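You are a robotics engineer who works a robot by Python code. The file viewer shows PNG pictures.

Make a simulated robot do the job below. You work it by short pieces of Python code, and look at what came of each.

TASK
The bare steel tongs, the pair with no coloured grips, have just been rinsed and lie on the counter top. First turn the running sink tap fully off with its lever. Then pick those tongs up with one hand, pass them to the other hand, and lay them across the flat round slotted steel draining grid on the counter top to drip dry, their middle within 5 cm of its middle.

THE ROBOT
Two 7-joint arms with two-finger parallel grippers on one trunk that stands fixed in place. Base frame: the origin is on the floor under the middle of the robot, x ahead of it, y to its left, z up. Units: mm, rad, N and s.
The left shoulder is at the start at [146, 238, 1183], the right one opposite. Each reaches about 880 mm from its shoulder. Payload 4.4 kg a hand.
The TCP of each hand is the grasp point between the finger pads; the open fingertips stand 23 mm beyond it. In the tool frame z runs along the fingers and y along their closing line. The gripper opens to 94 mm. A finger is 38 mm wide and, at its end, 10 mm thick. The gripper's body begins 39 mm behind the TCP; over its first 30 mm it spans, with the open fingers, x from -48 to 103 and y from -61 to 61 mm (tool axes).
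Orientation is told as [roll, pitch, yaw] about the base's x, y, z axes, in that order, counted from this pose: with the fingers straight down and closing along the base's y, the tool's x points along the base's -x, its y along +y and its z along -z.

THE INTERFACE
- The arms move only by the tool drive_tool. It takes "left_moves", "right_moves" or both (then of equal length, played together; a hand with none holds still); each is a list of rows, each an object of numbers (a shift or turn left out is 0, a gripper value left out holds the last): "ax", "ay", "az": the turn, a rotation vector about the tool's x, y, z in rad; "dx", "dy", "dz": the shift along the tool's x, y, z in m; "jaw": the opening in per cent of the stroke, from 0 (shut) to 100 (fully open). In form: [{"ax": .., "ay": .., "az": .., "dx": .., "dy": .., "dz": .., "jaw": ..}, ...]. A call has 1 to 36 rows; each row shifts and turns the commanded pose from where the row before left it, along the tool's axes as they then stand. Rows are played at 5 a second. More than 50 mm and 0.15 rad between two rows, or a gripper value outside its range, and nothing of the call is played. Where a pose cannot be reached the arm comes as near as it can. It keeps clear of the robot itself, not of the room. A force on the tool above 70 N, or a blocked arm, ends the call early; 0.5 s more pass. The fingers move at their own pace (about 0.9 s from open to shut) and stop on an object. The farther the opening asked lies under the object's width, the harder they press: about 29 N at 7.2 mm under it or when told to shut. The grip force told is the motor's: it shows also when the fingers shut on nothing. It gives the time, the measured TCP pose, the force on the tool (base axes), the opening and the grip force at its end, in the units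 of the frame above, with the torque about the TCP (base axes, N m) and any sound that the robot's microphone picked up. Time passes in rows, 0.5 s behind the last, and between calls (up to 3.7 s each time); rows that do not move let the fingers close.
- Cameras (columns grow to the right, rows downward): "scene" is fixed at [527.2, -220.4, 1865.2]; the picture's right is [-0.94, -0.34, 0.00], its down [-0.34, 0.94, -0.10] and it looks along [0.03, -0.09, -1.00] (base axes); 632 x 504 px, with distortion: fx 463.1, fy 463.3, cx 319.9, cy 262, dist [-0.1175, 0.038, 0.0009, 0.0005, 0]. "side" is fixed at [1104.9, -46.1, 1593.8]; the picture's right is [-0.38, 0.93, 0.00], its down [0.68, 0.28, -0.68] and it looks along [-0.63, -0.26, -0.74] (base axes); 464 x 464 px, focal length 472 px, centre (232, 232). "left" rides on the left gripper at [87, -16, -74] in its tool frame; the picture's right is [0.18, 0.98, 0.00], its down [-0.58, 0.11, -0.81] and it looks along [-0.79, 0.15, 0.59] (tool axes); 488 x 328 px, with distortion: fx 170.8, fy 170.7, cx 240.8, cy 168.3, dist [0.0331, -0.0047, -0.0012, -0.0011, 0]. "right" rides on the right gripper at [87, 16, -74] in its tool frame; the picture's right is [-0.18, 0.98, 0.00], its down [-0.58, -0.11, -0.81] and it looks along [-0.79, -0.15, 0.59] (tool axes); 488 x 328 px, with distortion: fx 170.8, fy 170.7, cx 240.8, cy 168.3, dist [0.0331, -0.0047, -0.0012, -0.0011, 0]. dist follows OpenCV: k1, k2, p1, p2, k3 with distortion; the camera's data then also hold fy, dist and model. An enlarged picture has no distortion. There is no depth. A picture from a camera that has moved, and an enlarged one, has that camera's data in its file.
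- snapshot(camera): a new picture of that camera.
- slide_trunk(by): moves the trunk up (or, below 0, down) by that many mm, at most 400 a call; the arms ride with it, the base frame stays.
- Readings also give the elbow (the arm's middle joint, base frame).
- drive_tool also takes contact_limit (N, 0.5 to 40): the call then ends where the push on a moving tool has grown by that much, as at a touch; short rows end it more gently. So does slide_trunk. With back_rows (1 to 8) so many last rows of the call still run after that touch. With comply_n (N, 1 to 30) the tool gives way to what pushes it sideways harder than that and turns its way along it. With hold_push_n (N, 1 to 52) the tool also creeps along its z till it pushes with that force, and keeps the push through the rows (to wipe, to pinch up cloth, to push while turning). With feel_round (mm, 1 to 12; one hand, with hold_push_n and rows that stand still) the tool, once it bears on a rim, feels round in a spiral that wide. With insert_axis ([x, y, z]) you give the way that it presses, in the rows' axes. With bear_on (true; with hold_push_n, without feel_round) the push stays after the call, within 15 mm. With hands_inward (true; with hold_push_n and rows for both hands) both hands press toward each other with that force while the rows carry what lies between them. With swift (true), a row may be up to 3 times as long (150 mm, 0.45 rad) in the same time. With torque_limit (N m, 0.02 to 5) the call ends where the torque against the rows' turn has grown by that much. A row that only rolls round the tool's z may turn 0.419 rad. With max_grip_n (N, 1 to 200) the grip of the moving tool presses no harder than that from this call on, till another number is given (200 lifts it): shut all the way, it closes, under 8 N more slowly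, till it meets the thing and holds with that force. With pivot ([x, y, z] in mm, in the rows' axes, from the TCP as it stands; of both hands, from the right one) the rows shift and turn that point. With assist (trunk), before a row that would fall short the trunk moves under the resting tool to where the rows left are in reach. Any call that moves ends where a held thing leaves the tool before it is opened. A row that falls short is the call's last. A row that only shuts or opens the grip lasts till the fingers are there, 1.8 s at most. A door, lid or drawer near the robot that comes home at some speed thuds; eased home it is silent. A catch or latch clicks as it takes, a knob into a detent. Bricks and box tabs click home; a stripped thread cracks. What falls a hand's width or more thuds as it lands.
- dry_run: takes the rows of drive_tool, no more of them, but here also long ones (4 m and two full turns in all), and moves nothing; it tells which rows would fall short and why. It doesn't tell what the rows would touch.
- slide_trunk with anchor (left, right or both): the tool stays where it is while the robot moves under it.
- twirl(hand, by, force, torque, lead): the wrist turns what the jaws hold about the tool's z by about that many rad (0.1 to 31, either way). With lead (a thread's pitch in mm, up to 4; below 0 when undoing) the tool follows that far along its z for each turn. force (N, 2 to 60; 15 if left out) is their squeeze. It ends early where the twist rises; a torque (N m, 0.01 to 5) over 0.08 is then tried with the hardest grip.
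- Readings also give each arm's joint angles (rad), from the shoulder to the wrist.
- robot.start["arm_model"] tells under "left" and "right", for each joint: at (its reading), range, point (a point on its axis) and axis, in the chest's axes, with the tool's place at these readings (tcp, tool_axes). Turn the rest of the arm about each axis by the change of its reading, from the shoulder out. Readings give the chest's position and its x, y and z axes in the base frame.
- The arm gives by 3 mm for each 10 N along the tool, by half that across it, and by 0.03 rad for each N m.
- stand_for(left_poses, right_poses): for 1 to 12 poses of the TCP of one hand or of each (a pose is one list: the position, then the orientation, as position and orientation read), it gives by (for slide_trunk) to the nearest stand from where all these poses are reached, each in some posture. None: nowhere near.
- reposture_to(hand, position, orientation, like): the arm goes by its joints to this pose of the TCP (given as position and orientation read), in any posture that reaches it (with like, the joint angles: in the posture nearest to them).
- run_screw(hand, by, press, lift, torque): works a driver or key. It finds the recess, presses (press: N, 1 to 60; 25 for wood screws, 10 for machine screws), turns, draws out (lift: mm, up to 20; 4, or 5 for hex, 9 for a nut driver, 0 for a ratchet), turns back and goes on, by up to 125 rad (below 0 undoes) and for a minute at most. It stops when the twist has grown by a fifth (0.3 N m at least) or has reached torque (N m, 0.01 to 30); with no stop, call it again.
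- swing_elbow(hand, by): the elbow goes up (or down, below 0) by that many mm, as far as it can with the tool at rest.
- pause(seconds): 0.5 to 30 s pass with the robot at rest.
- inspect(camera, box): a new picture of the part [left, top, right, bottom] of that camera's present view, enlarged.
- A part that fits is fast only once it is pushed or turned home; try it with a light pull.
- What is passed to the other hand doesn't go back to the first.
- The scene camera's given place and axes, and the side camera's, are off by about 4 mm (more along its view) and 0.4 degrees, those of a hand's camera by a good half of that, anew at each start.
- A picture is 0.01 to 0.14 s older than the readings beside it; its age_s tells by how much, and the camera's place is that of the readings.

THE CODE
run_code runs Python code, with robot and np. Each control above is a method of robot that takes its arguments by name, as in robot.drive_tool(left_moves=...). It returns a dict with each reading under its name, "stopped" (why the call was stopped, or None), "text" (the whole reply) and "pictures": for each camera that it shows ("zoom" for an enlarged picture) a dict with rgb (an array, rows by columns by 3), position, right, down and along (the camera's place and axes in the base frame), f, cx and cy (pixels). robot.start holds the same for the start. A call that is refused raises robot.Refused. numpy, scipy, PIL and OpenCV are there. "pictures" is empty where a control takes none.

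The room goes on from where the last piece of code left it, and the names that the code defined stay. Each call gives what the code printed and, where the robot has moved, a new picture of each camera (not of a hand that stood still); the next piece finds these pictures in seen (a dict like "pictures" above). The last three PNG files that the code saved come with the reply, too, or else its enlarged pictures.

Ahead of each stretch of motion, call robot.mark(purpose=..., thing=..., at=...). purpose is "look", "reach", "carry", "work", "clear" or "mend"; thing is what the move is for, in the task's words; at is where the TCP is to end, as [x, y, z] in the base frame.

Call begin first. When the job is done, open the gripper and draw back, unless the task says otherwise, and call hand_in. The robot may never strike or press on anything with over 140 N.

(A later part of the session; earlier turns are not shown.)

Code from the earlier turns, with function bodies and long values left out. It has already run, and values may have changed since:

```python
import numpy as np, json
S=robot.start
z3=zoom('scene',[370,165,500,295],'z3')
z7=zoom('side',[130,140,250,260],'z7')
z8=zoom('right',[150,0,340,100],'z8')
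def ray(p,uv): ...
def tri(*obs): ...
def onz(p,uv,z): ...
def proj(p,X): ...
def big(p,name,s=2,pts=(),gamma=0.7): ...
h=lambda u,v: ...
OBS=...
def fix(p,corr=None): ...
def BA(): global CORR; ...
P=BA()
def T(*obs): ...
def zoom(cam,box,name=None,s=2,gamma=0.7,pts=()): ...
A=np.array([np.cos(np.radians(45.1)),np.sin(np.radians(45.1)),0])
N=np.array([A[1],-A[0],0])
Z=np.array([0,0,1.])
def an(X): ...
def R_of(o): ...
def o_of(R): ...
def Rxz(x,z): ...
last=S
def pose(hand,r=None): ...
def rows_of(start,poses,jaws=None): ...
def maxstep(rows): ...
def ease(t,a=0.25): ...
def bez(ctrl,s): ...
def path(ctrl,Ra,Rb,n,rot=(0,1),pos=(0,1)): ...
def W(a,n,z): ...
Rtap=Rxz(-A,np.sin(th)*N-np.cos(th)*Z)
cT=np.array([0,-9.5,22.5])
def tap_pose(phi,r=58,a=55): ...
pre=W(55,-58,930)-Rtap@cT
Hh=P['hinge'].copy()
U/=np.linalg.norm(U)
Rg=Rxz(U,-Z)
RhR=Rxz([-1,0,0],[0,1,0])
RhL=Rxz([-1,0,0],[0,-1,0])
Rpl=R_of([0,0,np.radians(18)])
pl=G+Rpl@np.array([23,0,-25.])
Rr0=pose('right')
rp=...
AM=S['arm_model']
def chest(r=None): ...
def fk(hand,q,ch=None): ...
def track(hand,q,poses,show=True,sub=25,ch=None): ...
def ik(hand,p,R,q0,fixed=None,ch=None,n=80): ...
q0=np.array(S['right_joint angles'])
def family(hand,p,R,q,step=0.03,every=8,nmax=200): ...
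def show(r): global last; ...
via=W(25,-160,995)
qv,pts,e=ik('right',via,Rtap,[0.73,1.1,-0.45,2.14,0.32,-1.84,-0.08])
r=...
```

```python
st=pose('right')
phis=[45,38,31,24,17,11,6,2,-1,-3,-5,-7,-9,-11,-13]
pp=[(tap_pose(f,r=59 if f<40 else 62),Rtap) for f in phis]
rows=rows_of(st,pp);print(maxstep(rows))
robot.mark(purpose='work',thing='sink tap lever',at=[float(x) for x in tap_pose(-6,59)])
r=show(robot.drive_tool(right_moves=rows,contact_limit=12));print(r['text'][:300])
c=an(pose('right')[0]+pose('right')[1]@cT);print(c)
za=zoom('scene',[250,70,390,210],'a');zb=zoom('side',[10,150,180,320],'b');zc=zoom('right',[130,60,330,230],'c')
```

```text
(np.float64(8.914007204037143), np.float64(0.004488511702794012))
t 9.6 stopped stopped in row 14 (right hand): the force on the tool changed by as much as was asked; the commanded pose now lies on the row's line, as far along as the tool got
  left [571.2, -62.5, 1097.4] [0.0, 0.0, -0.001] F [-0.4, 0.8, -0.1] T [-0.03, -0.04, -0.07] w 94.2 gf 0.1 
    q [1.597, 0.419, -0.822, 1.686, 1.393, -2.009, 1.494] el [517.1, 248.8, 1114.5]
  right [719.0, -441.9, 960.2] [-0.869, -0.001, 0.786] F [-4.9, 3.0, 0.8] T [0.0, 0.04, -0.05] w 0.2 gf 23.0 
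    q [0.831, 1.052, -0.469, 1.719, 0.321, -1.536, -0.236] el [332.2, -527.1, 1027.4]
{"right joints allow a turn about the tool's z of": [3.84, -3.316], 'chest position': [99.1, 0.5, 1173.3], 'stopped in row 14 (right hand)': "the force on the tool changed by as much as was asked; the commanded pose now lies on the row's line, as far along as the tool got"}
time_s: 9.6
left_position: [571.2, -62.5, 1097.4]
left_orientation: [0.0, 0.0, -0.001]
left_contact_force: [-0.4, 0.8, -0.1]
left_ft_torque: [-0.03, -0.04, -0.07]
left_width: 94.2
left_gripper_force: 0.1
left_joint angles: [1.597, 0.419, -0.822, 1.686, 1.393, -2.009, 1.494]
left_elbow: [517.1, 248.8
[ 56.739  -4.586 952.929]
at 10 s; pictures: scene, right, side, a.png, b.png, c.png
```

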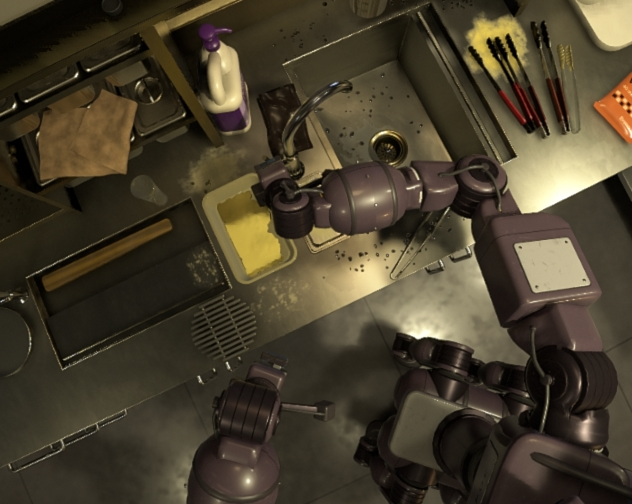

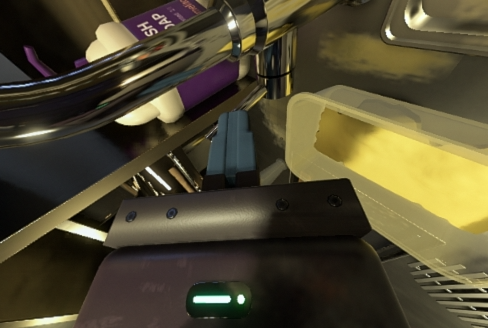

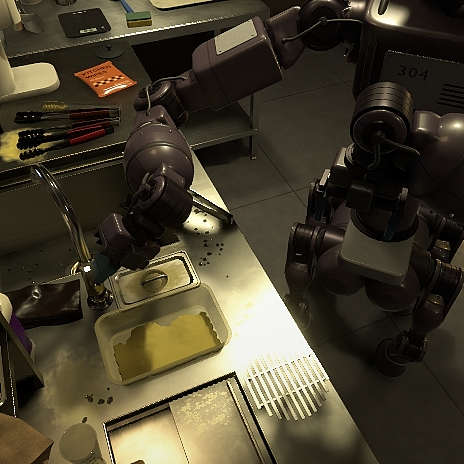

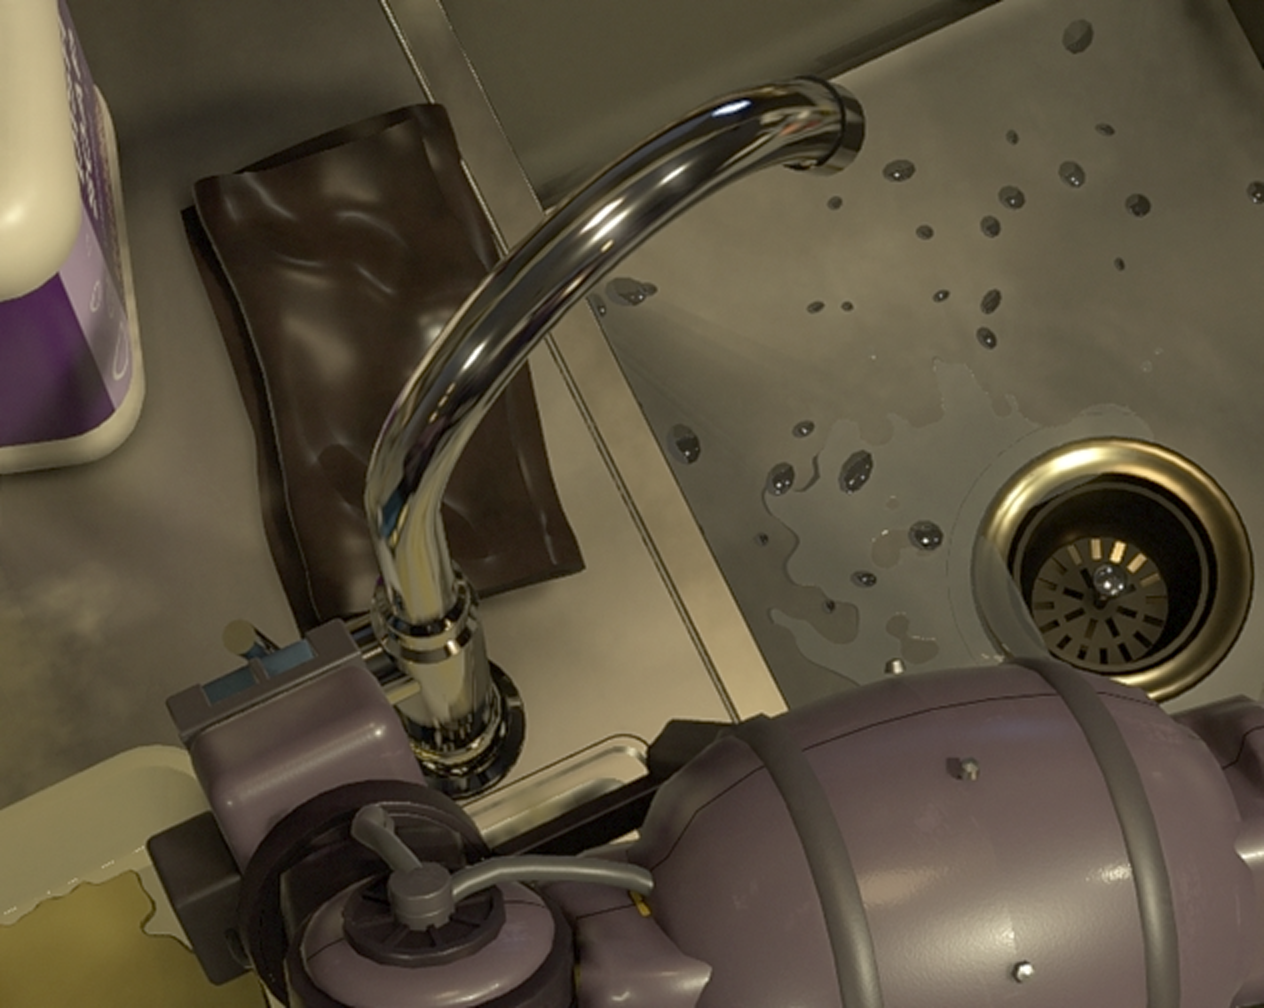

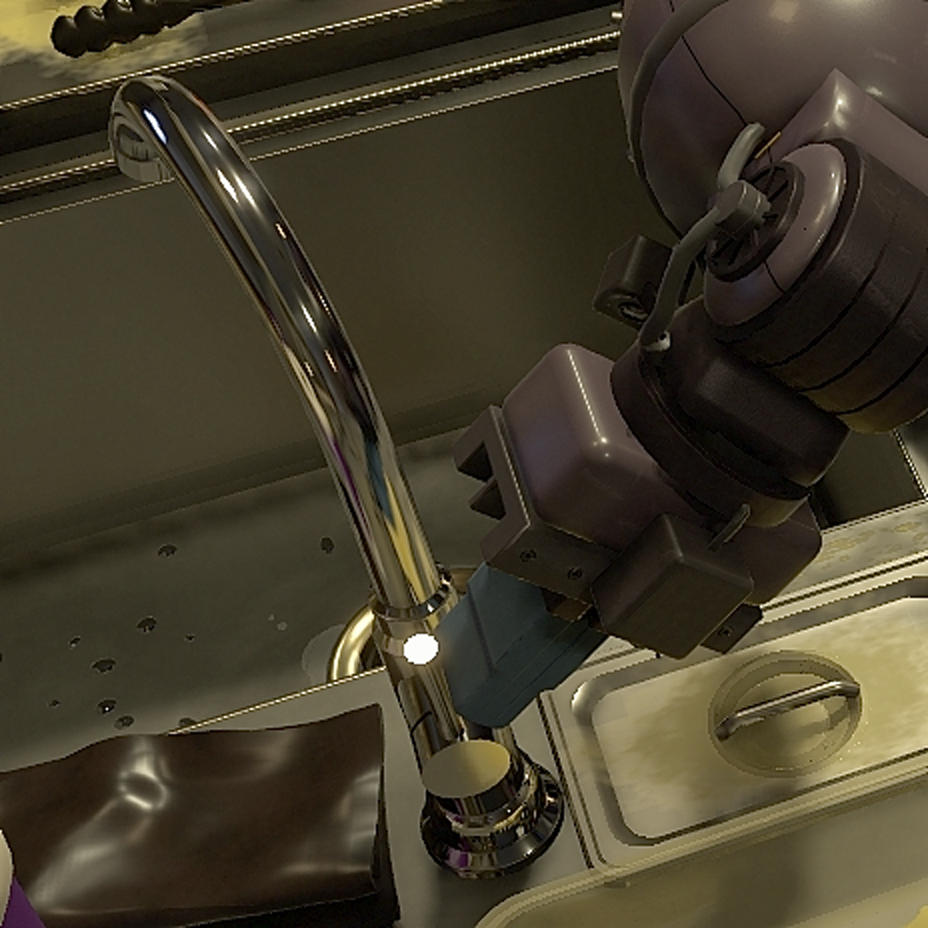

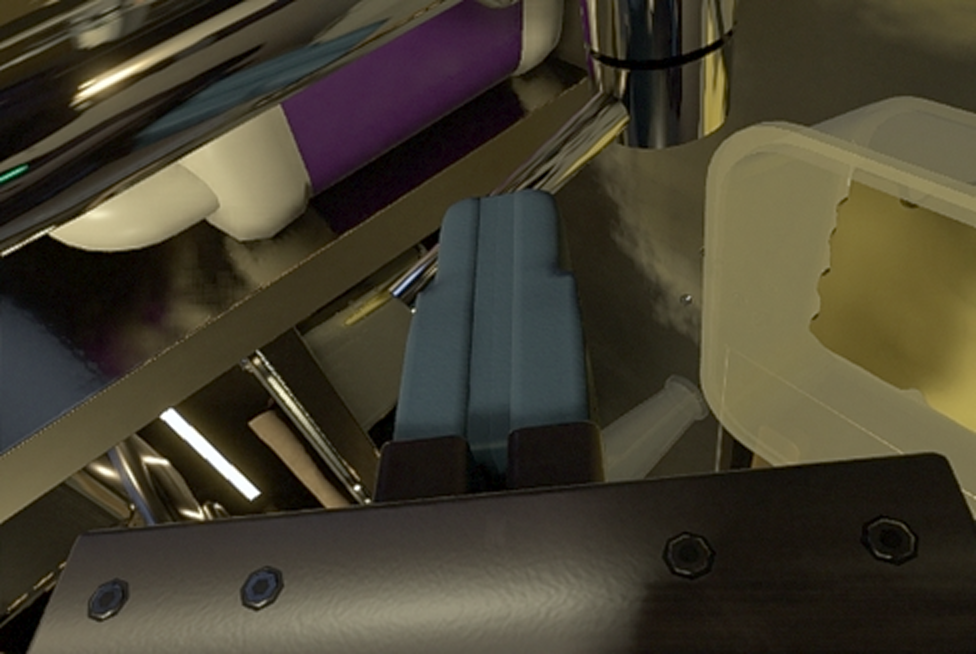

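```python
X,e=T((za,h(238,636)),(zb,h(421,649)));print('lever tip',an(X),e)
Rr=pose('right');L0=pose('left')
g=Hh+U*116;g[2]=822
hov=g+Z*55
toT=path([Rr[0],Rr[0]-N*150+Z*15,hov+Z*100+A*30,hov],Rr[1],Rg,18,rot=(0.12,1))
print(maxstep(rows_of(Rr,toT)))
for p_,R_ in toT[:8]: print(np.round(an(p_)),'cam',np.round(an(p_+R_@np.array([100,0,-65]))))
hR=np.array([535,-225,1040.]);hL=hR+RhR@np.array([53,0,27])
rp=toT[2::3]+[(g,Rg),(g+Z*80,Rg),(hR,RhR),(hR,RhR),(hR+[0,-90,0],RhR),(hR+[-30,-120,0],RhR),(hR+[-30,-120,0],RhR)]
lp=[L0]*8+[(hL+[0,80,0],RhL),(hL,RhL),(hL,RhL),(pl+Z*60,Rpl),(pl,Rpl)]
o=track('right',last['right_joint angles'],rp);o=track('left',last['left_joint angles'],lp[8:])
r=robot.dry_run(left_moves=rows_of(L0,lp,[None]*8+[70,25,25,25,25]),right_moves=rows_of(Rr,rp,[None]*6+[25,25,25,25,70,70,70]));print(r['text'])
```

```text
lever tip [ 55.328   0.948 963.738] [0.4, 0.4]
(np.float64(30.1452145949857), np.float64(0.08386282151336588))
[ 57. -31. 961.] cam [ -43.  -81. 1002.]
[ 56. -41. 962.] cam [ -44.  -91. 1003.]
[ 54. -58. 963.] cam [ -46. -107. 1005.]
[ 48. -80. 965.] cam [ -53. -127. 1009.]
[  36. -107.  967.] cam [ -65. -149. 1014.]
[  20. -133.  968.] cam [ -82. -169. 1019.]
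[   1. -156.  968.] cam [-101. -184. 1023.]
[ -20. -177.  966.] cam [-122. -198. 1025.]
  [ 696. -423.  963.] [ 0.81  1.06 -0.47  1.82  0.32 -1.61 -0.2 ] elbow [ 325. -530. 1020.] err 0.0
  [ 619. -394.  968.] [ 0.68  1.13 -0.39  2.08  0.48 -1.73 -0.18] elbow [ 289. -553. 1025.] err 0.0
  [ 529. -393.  964.] [ 0.45  1.25 -0.2   2.28  0.78 -1.73 -0.22] elbow [ 225. -586. 1047.] err 0.0
  [ 442. -412.  946.] [ 0.06  1.34  0.1   2.39  1.03 -1.61 -0.35] elbow [ 140. -609. 1077.] err 0.0
  [ 377. -437.  903.] [-0.25  1.29  0.27  2.37  1.16 -1.52 -0.62] elbow [  67. -606. 1081.] err 0.0
  [ 366. -445.  877.] [-0.28  1.27  0.23  2.31  1.19 -1.5  -0.72] elbow [  60. -604. 1077.] err 0.0
  [ 366. -445.  822.] [-0.22  1.21  0.06  2.24  1.06 -1.43 -0.75] elbow [  60. -596. 1049.] err 0.0
  [ 366. -445.  902.] [-0.3   1.29  0.31  2.34  1.25 -1.53 -0.72] elbow [  60. -607. 1088.] err 0.0
  [ 535. -225. 1040.] [ 0.44  0.88 -0.04  1.98  2.34 -1.12  0.41] elbow [ 232. -518.  932.] err 0.0
  [ 535. -225. 1040.] [ 0.44  0.88 -0.04  1.98  2.34 -1.12  0.41] elbow [ 232. -518.  932.] err 0.0
  [ 535. -315. 1040.] [ 0.36  0.94  0.11  1.84  2.46 -1.32  0.33] elbow [ 206. -539.  949.] err 0.0
  [ 505. -345. 1040.] [ 0.25  0.96  0.2   1.87  2.51 -1.37  0.31] elbow [ 172. -550.  954.] err 0.0
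  [ 505. -345. 1040.] [ 0.25  0.96  0.2   1.87  2.51 -1.37  0.31] elbow [ 172. -550.  954.] err 0.0
  [ 482. -118. 1040.] [ 0.72  0.23 -0.55  2.07  1.31 -0.84  1.  ] elbow [319. 280. 844.] err 0.0
  [ 482. -198. 1040.] [ 0.8   0.08 -0.64  1.93  1.18 -0.79  1.03] elbow [334. 215. 852.] err 0.0
  [ 482. -198. 1040.] [ 0.8   0.08 -0.64  1.93  1.18 -0.79  1.03] elbow [334. 215. 852.] err 0.0
  [ 702. -107.  896.] [ 1.47  0.14 -0.89  0.96  0.99 -1.66  1.29] elbow [ 486.  165. 1043.] err 0.0
  [ 702. -107.  836.] [ 1.42  0.1  -0.93  0.86  0.95 -1.55  1.24] elbow [ 475.  154. 1022.] err 0.0
every row is in reach
at 10 s; pictures: scene, side
```

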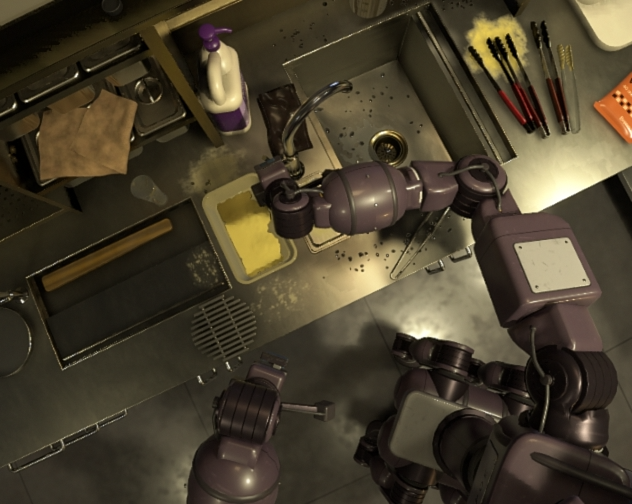

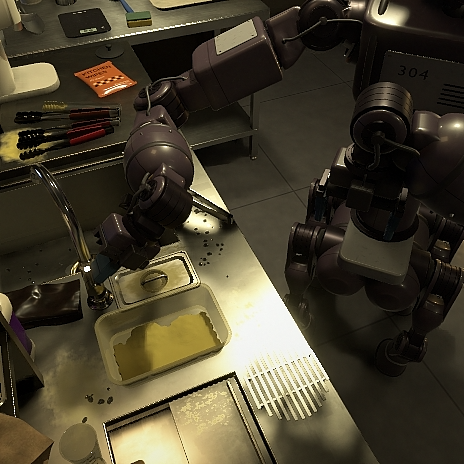

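```python
robot.mark(purpose='reach',thing='bare steel tongs',at=[float(x) for x in g])
rows=rows_of(Rr,toT,[None]*6+[65]*12)
r=show(robot.drive_tool(right_moves=rows))
dp=[P[k] for k in P if k[0]=='d']+[P['hinge'],P['sinkc']]
zh=zoom('right',[90,0,390,200],'a',pts=dp);zb=zoom('side',[130,120,260,250],'b',pts=dp)
```

```text
t 13.9 stopped None
  left [571.6, -62.7, 1097.1] [0.0, 0.0, -0.001] F [0.2, 0.3, 1.2] T [0.01, 0.01, -0.01] w 94.2 gf 0.1 
    q [1.597, 0.419, -0.822, 1.686, 1.393, -2.009, 1.492] el [517.1, 248.8, 1114.5]
  right [367.2, -449.4, 874.6] [-0.002, -0.003, 1.295] F [0.4, 0.2, 0.2] T [-0.01, 0.06, 0.01] w 61.5 gf 0.2 
    q [-0.288, 1.292, 0.222, 2.299, 1.196, -1.461, -0.735] el [61.3, -608.6, 1085.3]
{"right joints allow a turn about the tool's z of": [4.014, -2.443], 'chest position': [99.5, 0.2, 1173.3]}
at 14 s; pictures: scene, right, side, a.png, b.png
```

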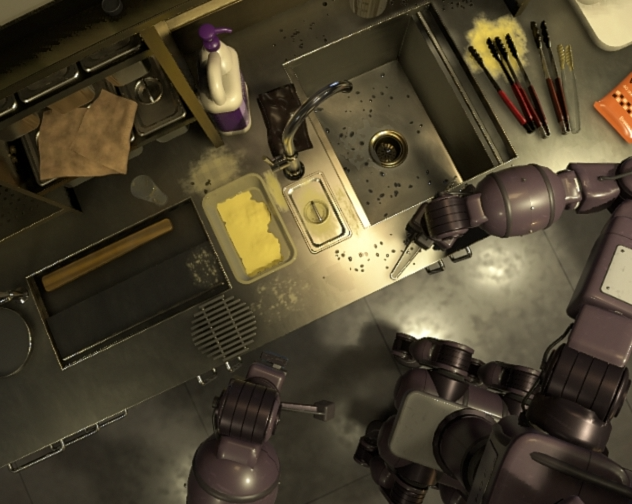

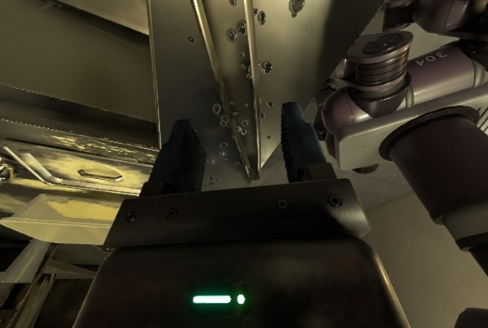

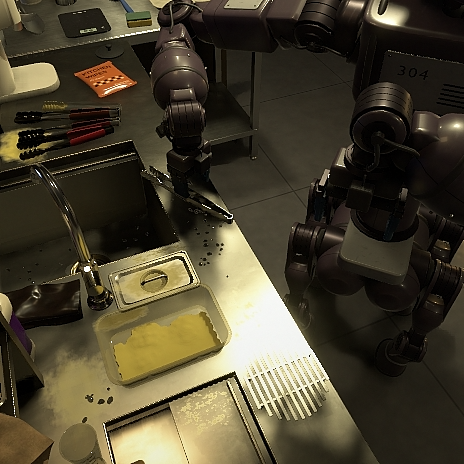

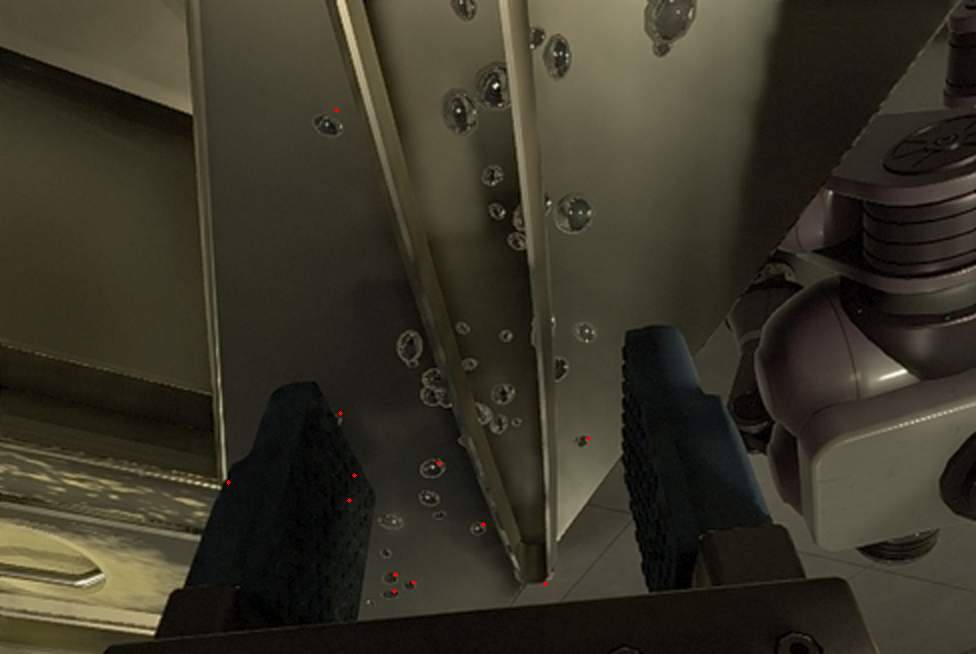

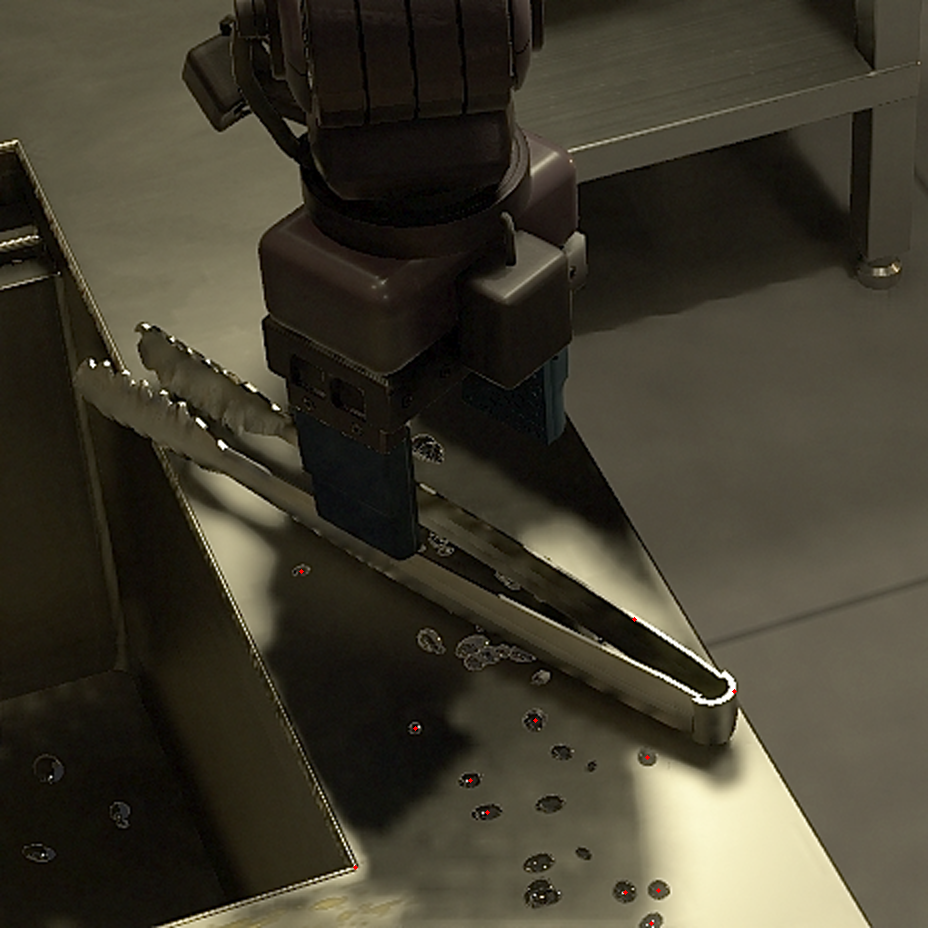

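```python
for k,uv in {'d1':(328,125),'d5':(432,468),'d6':(478,528),'d7':(391,578),'d8':(409,586),'d9':(390,594),'d10':(582,441),'sinkc':(224,485)}.items(): OBS[k].append((zh,h(*uv)))
OBS['d11']=[(z3,h(609,564)),(zh,h(574,214)),(z8,h(521,12))]
OBS['d12']=[(z3,h(594,454)),(zh,h(459,111)),(z8,h(442,88))]
OBS['d13']=[(z3,h(550,656)),(zh,h(584,332)),(z8,h(620,18))]
OBS['d14']=[(z3,h(418,544)),(zh,h(410,347)),(z8,h(576,197)),(z7,h(464,538))]
OBS['d15']=[(z3,h(662,480)),(zh,h(557,56))]
P=BA()
for n in P: print(n,P[n])
qh=fix(zh);pR,RR=pose('right')
for nm,pts in [('A outer',[(327,0),(384,200),(443,380),(484,490),(515,572)]),('B outer',[(526,0),(546,200),(555,380),(556,490),(555,572)])]:
    print(nm,[np.round(RR.T@(onz(qh,h(*u),815)-pR),1)[:2].tolist() for u in pts])
for y in(-30.7,30.7): print((proj(qh,pR+RR@np.array([19,y,22]))+.5)*2-.5,(proj(qh,pR+RR@np.array([-19,y,22]))+.5)*2-.5)
print('hinge in tool',RR.T@(P['hinge']-pR))
```

```text
cam sigmas [[-0.212 -0.108  0.236 -0.133 -1.346  0.896]
 [-0.084 -0.155 -0.684  0.32   0.249  0.568]
 [ 1.923  0.92   0.425 -1.109  1.108  0.014]
 [-0.006 -1.011 -0.215  0.733  0.065  0.362]]
rms 0.3288747712594608 1.546267537105251
d1 [ 380.101 -500.029  797.806]
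d2 [ 433.465 -431.043  798.086]
d3 [ 448.018 -404.167  798.159]
d4 [ 458.681 -393.183  798.324]
d5 [ 415.533 -395.847  798.488]
d6 [ 417.105 -355.134  798.406]
d7 [ 473.141 -338.998  798.354]
d8 [ 468.869 -329.316  798.768]
d9 [ 482.161 -326.157  798.329]
d10 [ 360.664 -384.023  798.62 ]
sinkc [ 495.201 -422.484  797.195]
g1 [653.037 -72.989 811.909]
g2 [697.586 -27.845 811.253]
g3 [ 749.624 -169.672  812.882]
g4 [ 794.47  -125.179  812.032]
trayc [ 739.121 -189.534  800.956]
levtip [ 705.956 -429.935  947.986]
levroot [ 723.745 -464.94   903.417]
hinge [ 398.897 -332.208  820.442]
d11 [ 337.55  -458.322  799.142]
d12 [ 352.546 -489.126  798.567]
d13 [ 345.575 -425.406  798.469]
d14 [ 394.425 -444.495  798.687]
d15 [ 330.234 -488.488  798.252]
A outer [[66.7, -14.0], [34.5, -14.8], [-13.8, -14.0], [-62.0, -11.4], [-115.9, -8.4]]
B outer [[60.5, 19.6], [28.1, 19.7], [-19.6, 17.3], [-66.6, 13.4], [-119.0, 8.4]]
[314.817 379.133] [377.9   499.395]
[621.419 329.563] [621.082 468.624]
hinge in tool [-121.232    1.523   54.519]
at 14 s; pictures: none, as the robot has not moved
```

```python
st=pose('right')
g=pR+RR@np.array([-5,1.4,0]);g[2]=823.0
Rg=R_of([0,0,1.295-0.014])
pp=path([st[0],g],st[1],Rg,6)
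rows=rows_of(st,pp)+[dict(jaw=0)]
r=show(robot.drive_tool(right_moves=rows))
zh2=zoom('right',[90,0,390,200],'a');zb=zoom('side',[130,130,260,260],'b')
```

```text
t 16.3 stopped None
  left [571.6, -62.8, 1097.0] [0.0, 0.0, -0.001] F [-0.2, -0.1, 0.0] T [-0.03, 0.01, 0.05] w 94.2 gf 0.0 
    q [1.597, 0.419, -0.822, 1.686, 1.393, -2.009, 1.492] el [517.1, 248.8, 1114.5]
  right [367.1, -443.6, 824.6] [-0.004, 0.001, 1.278] F [0.7, -0.3, 0.9] T [0.04, -0.03, 0.01] w 21.5 gf 28.3 
    q [-0.216, 1.239, 0.047, 2.241, 1.07, -1.408, -0.717] el [63.8, -600.1, 1057.9]
{"right joints allow a turn about the tool's z of": [4.189, -2.443], 'chest position': [99.5, 0.2, 1173.3]}
at 16 s; pictures: scene, right, side, a.png, b.png
```

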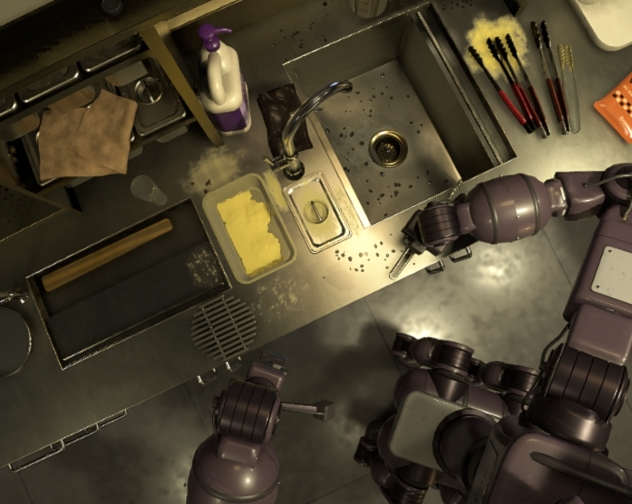

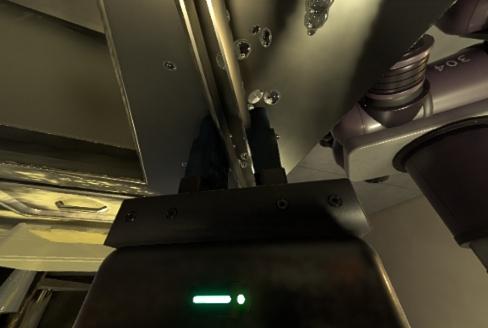

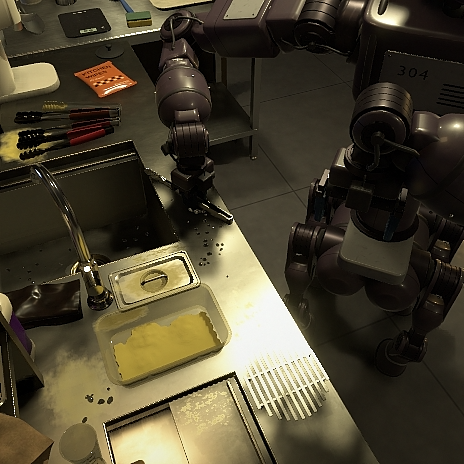

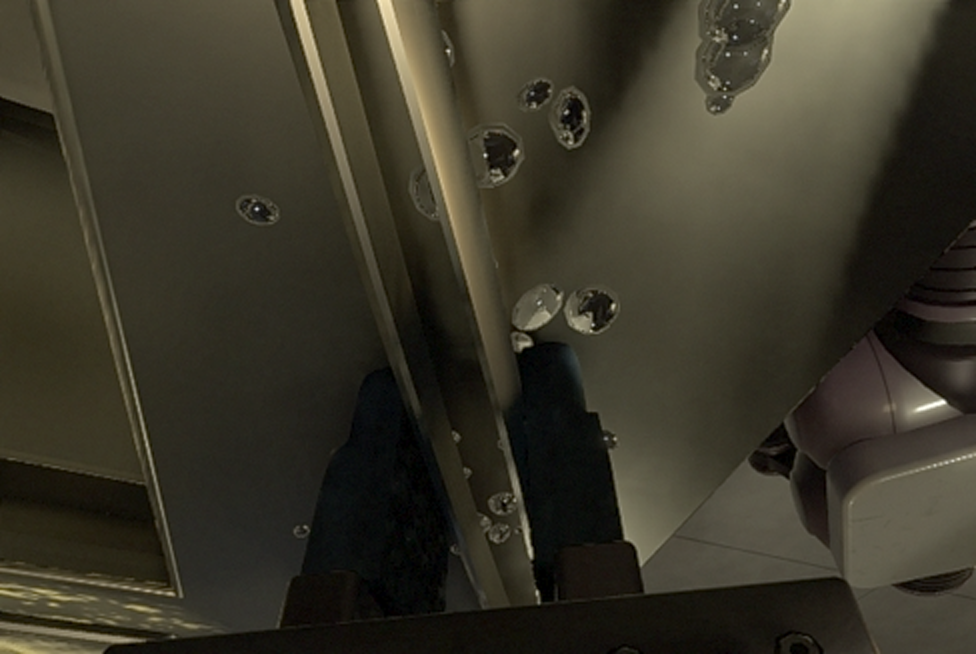

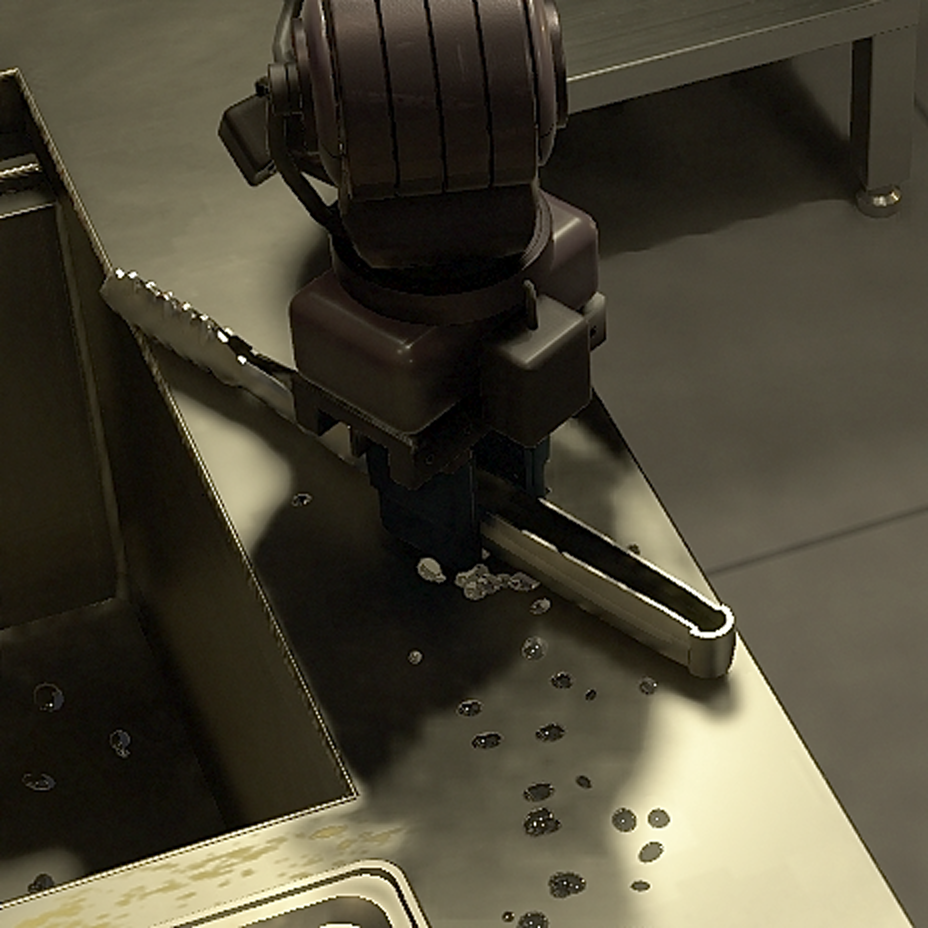

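```python
Rr=pose('right');L0=pose('left')
hR=np.array([535,-225,1040.]);hL=hR+RhR@np.array([52,0,27]);preL=hL+[0,65,0]
n=26
pr=path([Rr[0],Rr[0]+Z*200,hR+[-60,-90,0],hR],Rr[1],RhR,n,rot=(0.17,1))
plf=path([L0[0],(L0[0]+preL)/2+[0,15,0],preL],L0[1],RhL,n,rot=(0.17,1),pos=(0.17,1))
rr=rows_of(Rr,pr);rl=rows_of(L0,plf,[None]*12+[65]*(n-12))
print(maxstep(rr),maxstep(rl))
tg=np.array([[x,0,15] for x in np.linspace(-117,176,30)])
hp=np.array([[x,y,z] for x in(-19,19) for y in(-57,57) for z in(23,-20)]+[[x,y,-39] for x in(-48,0,103) for y in(-50,0,50)])
for (p,R),(q,Q) in zip(pr,plf):
    Tw=p+tg@R.T;Hw=q+hp@Q.T
    print(np.round(p),'tip',np.round(Tw[-1]),'hinge',np.round(Tw[0]),'to left hand',np.linalg.norm(Tw[:,None]-Hw[None],axis=2).min().round())
o=track('right',last['right_joint angles'],pr[3::4]+pr[-1:]);o=track('left',last['left_joint angles'],plf[7::6])
print(robot.dry_run(left_moves=rl,right_moves=rr)['text'])
```

```text
(np.float64(20.61356390264863), np.float64(0.11972287793446129)) (np.float64(7.872712353152414), np.float64(0.09705261518658519))
[ 367. -444.  826.] tip [ 316. -612.  811.] hinge [ 401. -332.  811.] to left hand 370.0
[ 367. -444.  831.] tip [ 316. -612.  816.] hinge [ 401. -332.  816.] to left hand 367.0
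[ 367. -443.  839.] tip [ 317. -612.  824.] hinge [ 401. -331.  824.] to left hand 361.0
[ 368. -443.  850.] tip [ 317. -611.  835.] hinge [ 402. -331.  835.] to left hand 353.0
[ 369. -442.  864.] tip [ 318. -610.  849.] hinge [ 403. -330.  849.] to left hand 342.0
[ 370. -440.  881.] tip [ 317. -607.  864.] hinge [ 406. -328.  868.] to left hand 326.0
[ 374. -436.  901.] tip [ 316. -601.  880.] hinge [ 411. -325.  890.] to left hand 306.0
[ 378. -431.  920.] tip [ 314. -593.  894.] hinge [ 419. -320.  914.] to left hand 283.0
[ 384. -424.  939.] tip [ 310. -581.  905.] hinge [ 430. -315.  937.] to left hand 258.0
[ 391. -415.  956.] tip [ 307. -565.  915.] hinge [ 443. -309.  960.] to left hand 232.0
[ 399. -405.  972.] tip [ 303. -546.  925.] hinge [ 458. -303.  981.] to left hand 207.0
[ 408. -393.  986.] tip [ 301. -523.  934.] hinge [ 474. -296.  999.] to left hand 184.0
[ 419. -380.  998.] tip [ 301. -499.  942.] hinge [ 491. -288. 1015.] to left hand 164.0
[ 430. -366. 1009.] tip [ 302. -473.  951.] hinge [ 509. -281. 1028.] to left hand 147.0
[ 442. -351. 1017.] tip [ 304. -445.  959.] hinge [ 527. -273. 1038.] to left hand 135.0
[ 454. -336. 1024.] tip [ 307. -416.  967.] hinge [ 545. -264. 1046.] to left hand 123.0
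[ 466. -320. 1029.] tip [ 311. -387.  976.] hinge [ 562. -256. 1051.] to left hand 116.0
[ 478. -304. 1033.] tip [ 317. -357.  985.] hinge [ 580. -248. 1054.] to left hand 115.0
[ 490. -288. 1036.] tip [ 323. -327.  994.] hinge [ 596. -240. 1055.] to left hand 115.0
[ 502. -272. 1038.] tip [ 331. -297. 1004.] hinge [ 612. -231. 1054.] to left hand 110.0
[ 512. -258. 1039.] tip [ 338. -270. 1014.] hinge [ 625. -225. 1051.] to left hand 104.0
[ 521. -246. 1040.] tip [ 345. -248. 1023.] hinge [ 635. -220. 1048.] to left hand 97.0
[ 527. -237. 1040.] tip [ 351. -231. 1030.] hinge [ 643. -216. 1045.] to left hand 89.0
[ 531. -230. 1040.] tip [ 355. -219. 1036.] hinge [ 648. -213. 1042.] to left hand 84.0
[ 534. -226. 1040.] tip [ 358. -212. 1039.] hinge [ 651. -211. 1041.] to left hand 80.0
[ 535. -225. 1040.] tip [ 359. -210. 1040.] hinge [ 652. -210. 1040.] to left hand 79.0
  [ 368. -443.  850.] [-0.24  1.27  0.12  2.28  1.13 -1.44 -0.7 ] elbow [  66. -604. 1071.] err 0.0
  [ 378. -431.  920.] [-0.21  1.33  0.3   2.3   1.42 -1.56 -0.62] elbow [  83. -611. 1092.] err 0.0
  [ 408. -393.  986.] [ 0.02  1.36  0.26  2.17  1.9  -1.65 -0.38] elbow [ 134. -612. 1092.] err 0.0
  [ 454. -336. 1024.] [ 0.29  1.29  0.08  2.05  2.22 -1.56 -0.07] elbow [ 188. -599. 1061.] err 0.0
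  [ 502. -272. 1038.] [ 0.43  1.11 -0.05  1.98  2.37 -1.33  0.19] elbow [ 224. -568. 1004.] err 0.0
  [ 531. -230. 1040.] [ 0.45  0.97 -0.1   1.98  2.41 -1.09  0.33] elbow [ 233. -539.  959.] err 0.0
  [ 535. -225. 1040.] [ 0.45  0.95 -0.1   1.98  2.42 -1.06  0.34] elbow [ 233. -535.  954.] err 0.0
  [ 564.  -66. 1092.] [ 1.55  0.43 -0.78  1.74  1.38 -1.93  1.5 ] elbow [ 512.  259. 1100.] err 0.0
  [ 531.  -87. 1071.] [ 1.26  0.42 -0.63  1.97  1.26 -1.54  1.48] elbow [ 471.  293. 1002.] err 0.1
  [ 499. -116. 1050.] [ 0.91  0.3  -0.56  2.08  1.18 -1.09  1.28] elbow [384. 289. 891.] err 0.1
  [ 483. -133. 1040.] [ 0.74  0.21 -0.57  2.05  1.29 -0.83  1.01] elbow [324. 269. 846.] err 0.1
every row is in reach
at 16 s; pictures: scene, side
```

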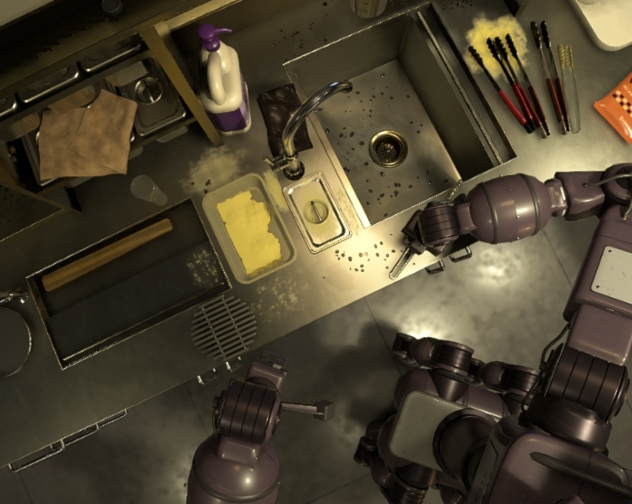

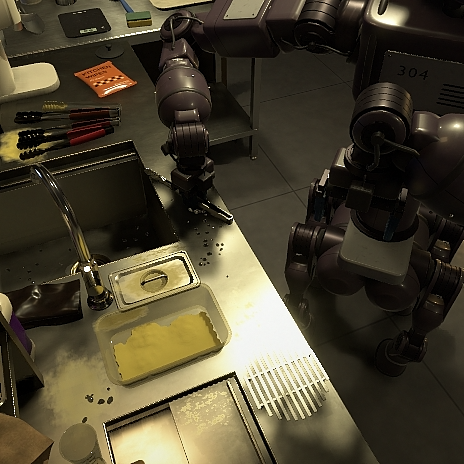

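```python
robot.mark(purpose='carry',thing='bare steel tongs',at=[float(x) for x in hR])
r=show(robot.drive_tool(left_moves=rl,right_moves=rr))
pR,RR=pose('right')
tp=[pR+RR@np.array([x,0,15.5]) for x in(-117,-60,33,52,71,120,176)]
sc=fix(S['pictures']['scene']);sd=fix(S['pictures']['side'])
def box(q,pts,m=20):
    u=np.array([proj(q,X) for X in pts]);H,Wd=q['rgb'].shape[:2]
    return [int(max(0,u[:,0].min()-m)),int(max(0,u[:,1].min()-m)),int(min(Wd,u[:,0].max()+m)),int(min(H,u[:,1].max()+m))]
za=zoom('scene',box(sc,tp),'a',pts=tp);zb=zoom('side',box(sd,tp),'b',pts=tp);zc=zoom('left',[90,0,390,220],'c',pts=tp)
```

```text
t 21.8 stopped None
  left [483.3, -131.4, 1040.2] [-1.571, -0.001, 0.001] F [0.2, -0.2, 0.0] T [0.02, -0.02, 0.03] w 61.1 gf 0.1 
    q [0.848, 0.367, -0.709, 2.054, 1.337, -0.625, 1.086] el [364.7, 314.9, 880.7]
  right [535.0, -224.6, 1039.2] [1.569, 0.002, 0.006] F [-0.1, 0.6, -0.9] T [0.04, -0.05, 0.01] w 21.5 gf 29.4 
    q [0.447, 0.944, -0.101, 1.972, 2.407, -1.075, 0.351] el [232.7, -531.1, 952.0]
{"left joints allow a turn about the tool's z of": [6.283, -2.094], "right joints allow a turn about the tool's z of": [2.967, -3.665], 'chest position': [99.4, 0.3, 1173.7]}
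at 22 s; pictures: scene, right, left, side, a.png, b.png, c.png
```

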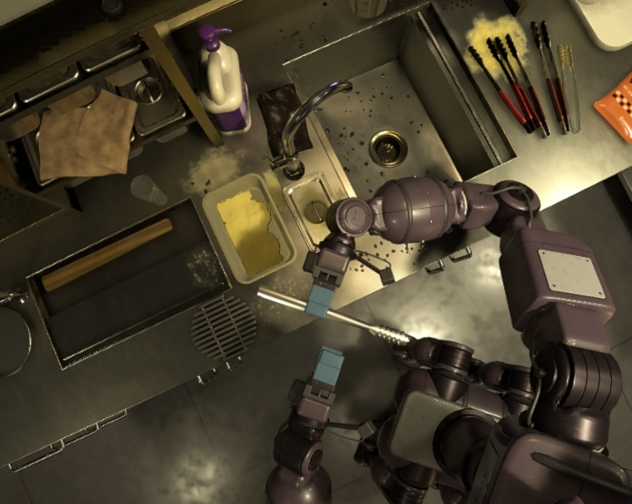

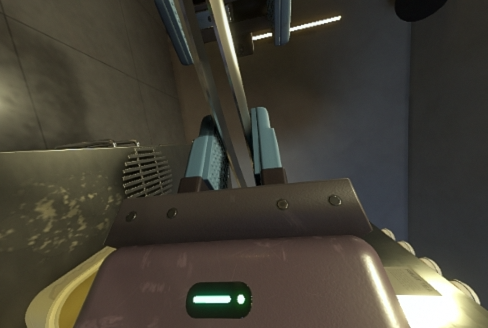

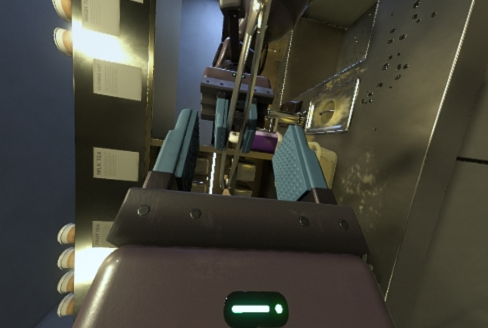

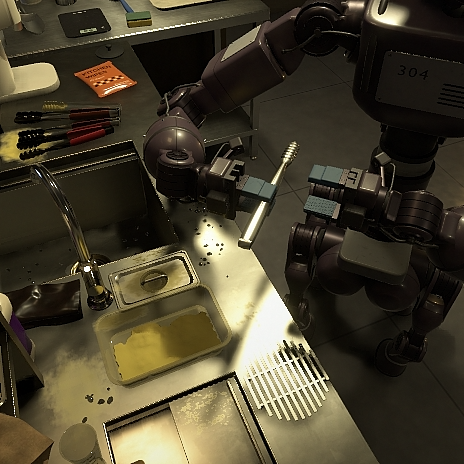

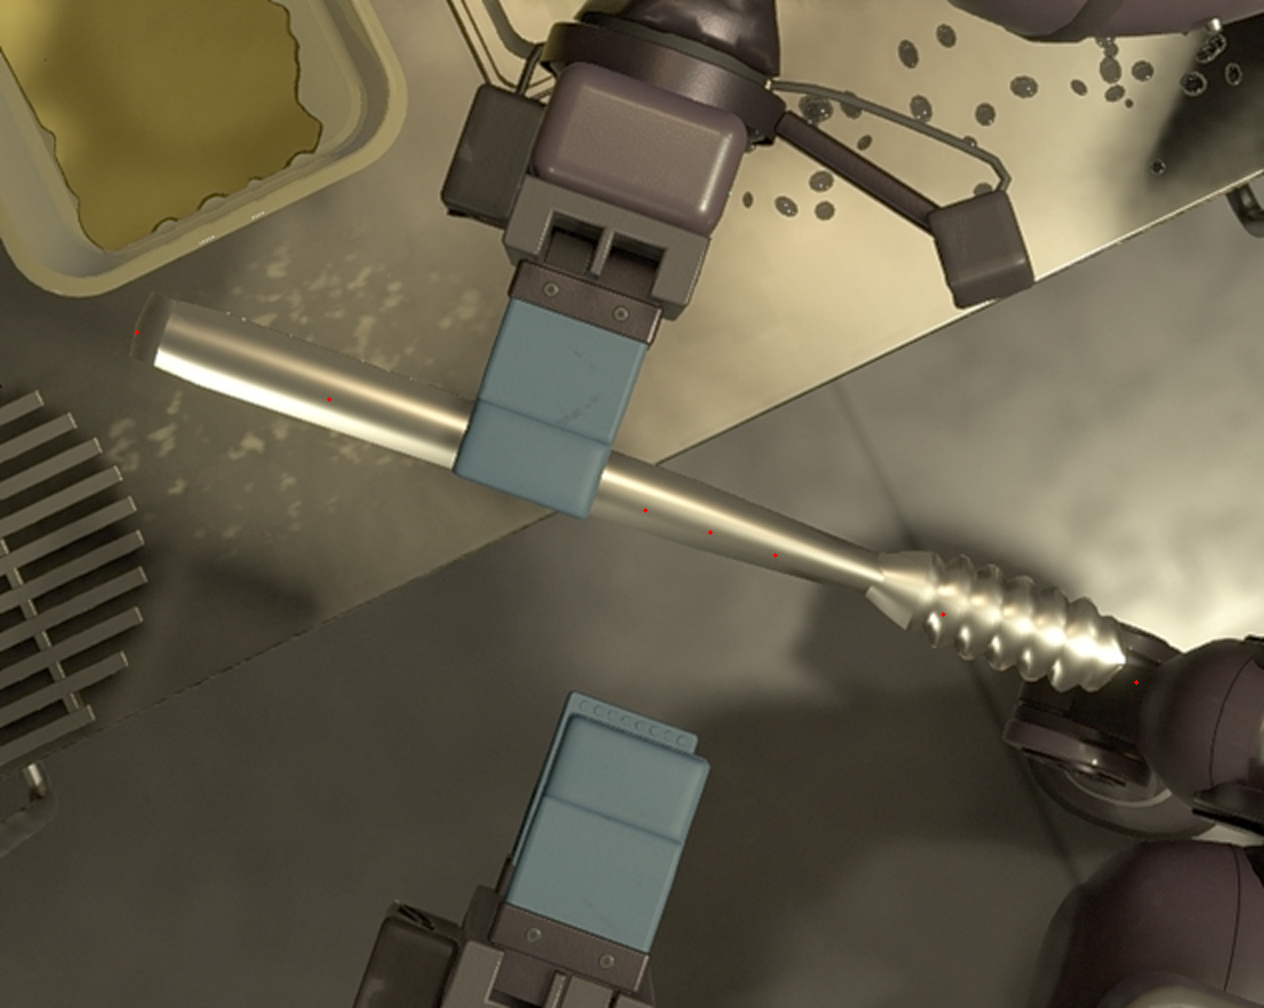

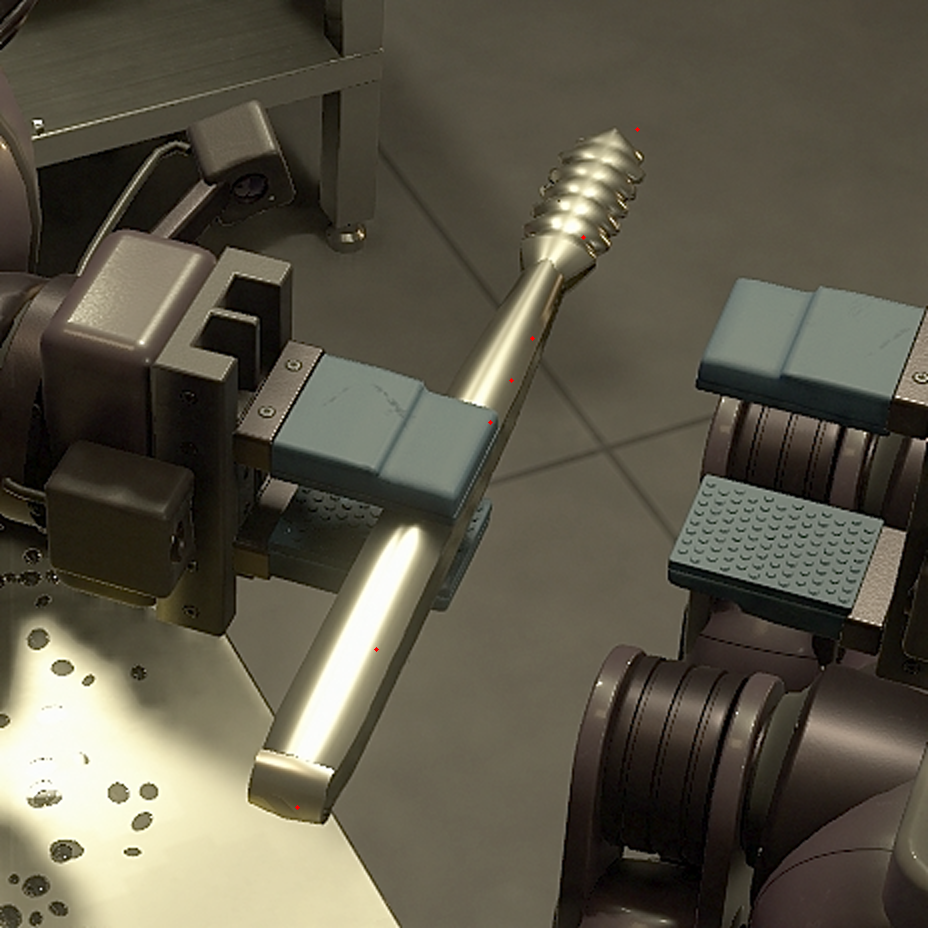

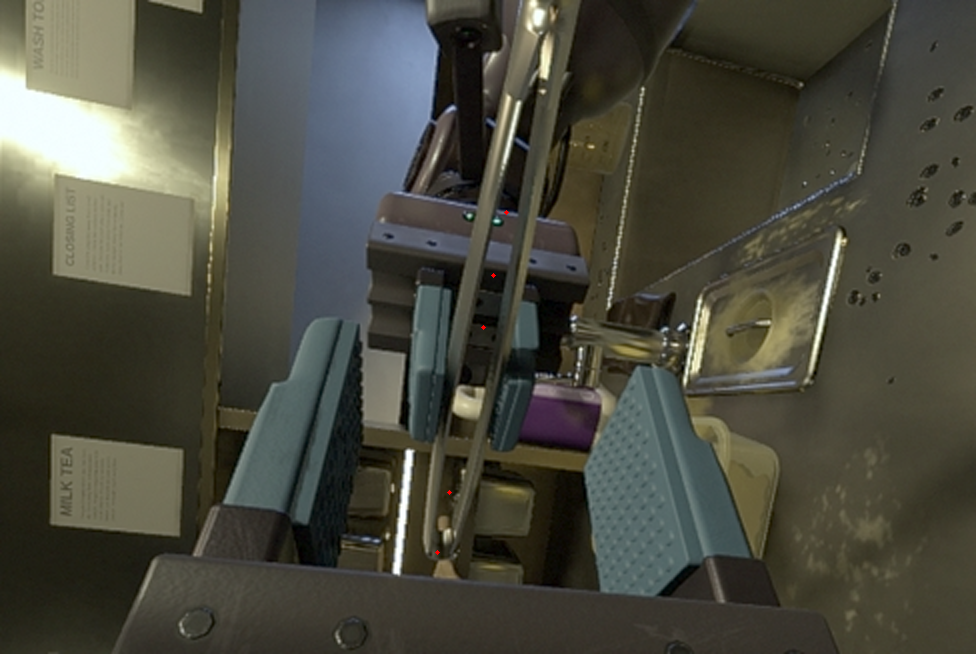

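```python
qa=fix(za);pL,RL=pose('left')
f=lambda u,z:np.round(RR.T@(onz(qa,h(*u),z)-pR),1)[[0,2]].tolist()
print('far edge',[f(u,1045) for u in[(153,292),(300,340),(470,398),(613,451),(700,482),(800,522),(882,552),(935,551),(1086,599)]])
print('near edge',[f(u,1045) for u in[(131,358),(300,420),(453,468),(594,510),(700,546),(800,574),(868,591),(907,629),(1062,690)]])
print('tip',f((1124,661),1042))
print('R finger corners',[f(u,1054) for u in[(452,473),(587,520)]])
print('L finger corners',[f(u,1075) for u in[(572,712),(711,761)]],'expected',[np.round(RR.T@(pL+RL@np.array([x,0,23])-pR),1).tolist() for x in(-19,19)])
```

```text
far edge [[-115.6, 3.5], [-72.6, 2.7], [-22.8, 2.3], [19.3, 3.1], [44.7, 3.3], [74.2, 4.6], [98.1, 4.9], [111.7, -0.1], [155.0, -1.3]]
near edge [[-115.1, 22.7], [-65.2, 23.4], [-20.9, 22.0], [19.6, 20.1], [50.3, 19.8], [78.7, 18.0], [97.8, 16.2], [111.2, 22.5], [156.5, 24.2]]
tip [170.6, 11.2]
R finger corners [[-20.4, 23.2], [18.6, 23.1]]
L finger corners [[31.0, 71.3], [69.7, 71.3]] expected [[32.3, 1.1, 70.4], [70.3, 1.0, 70.6]]
at 22 s; pictures: none, as the robot has not moved
```

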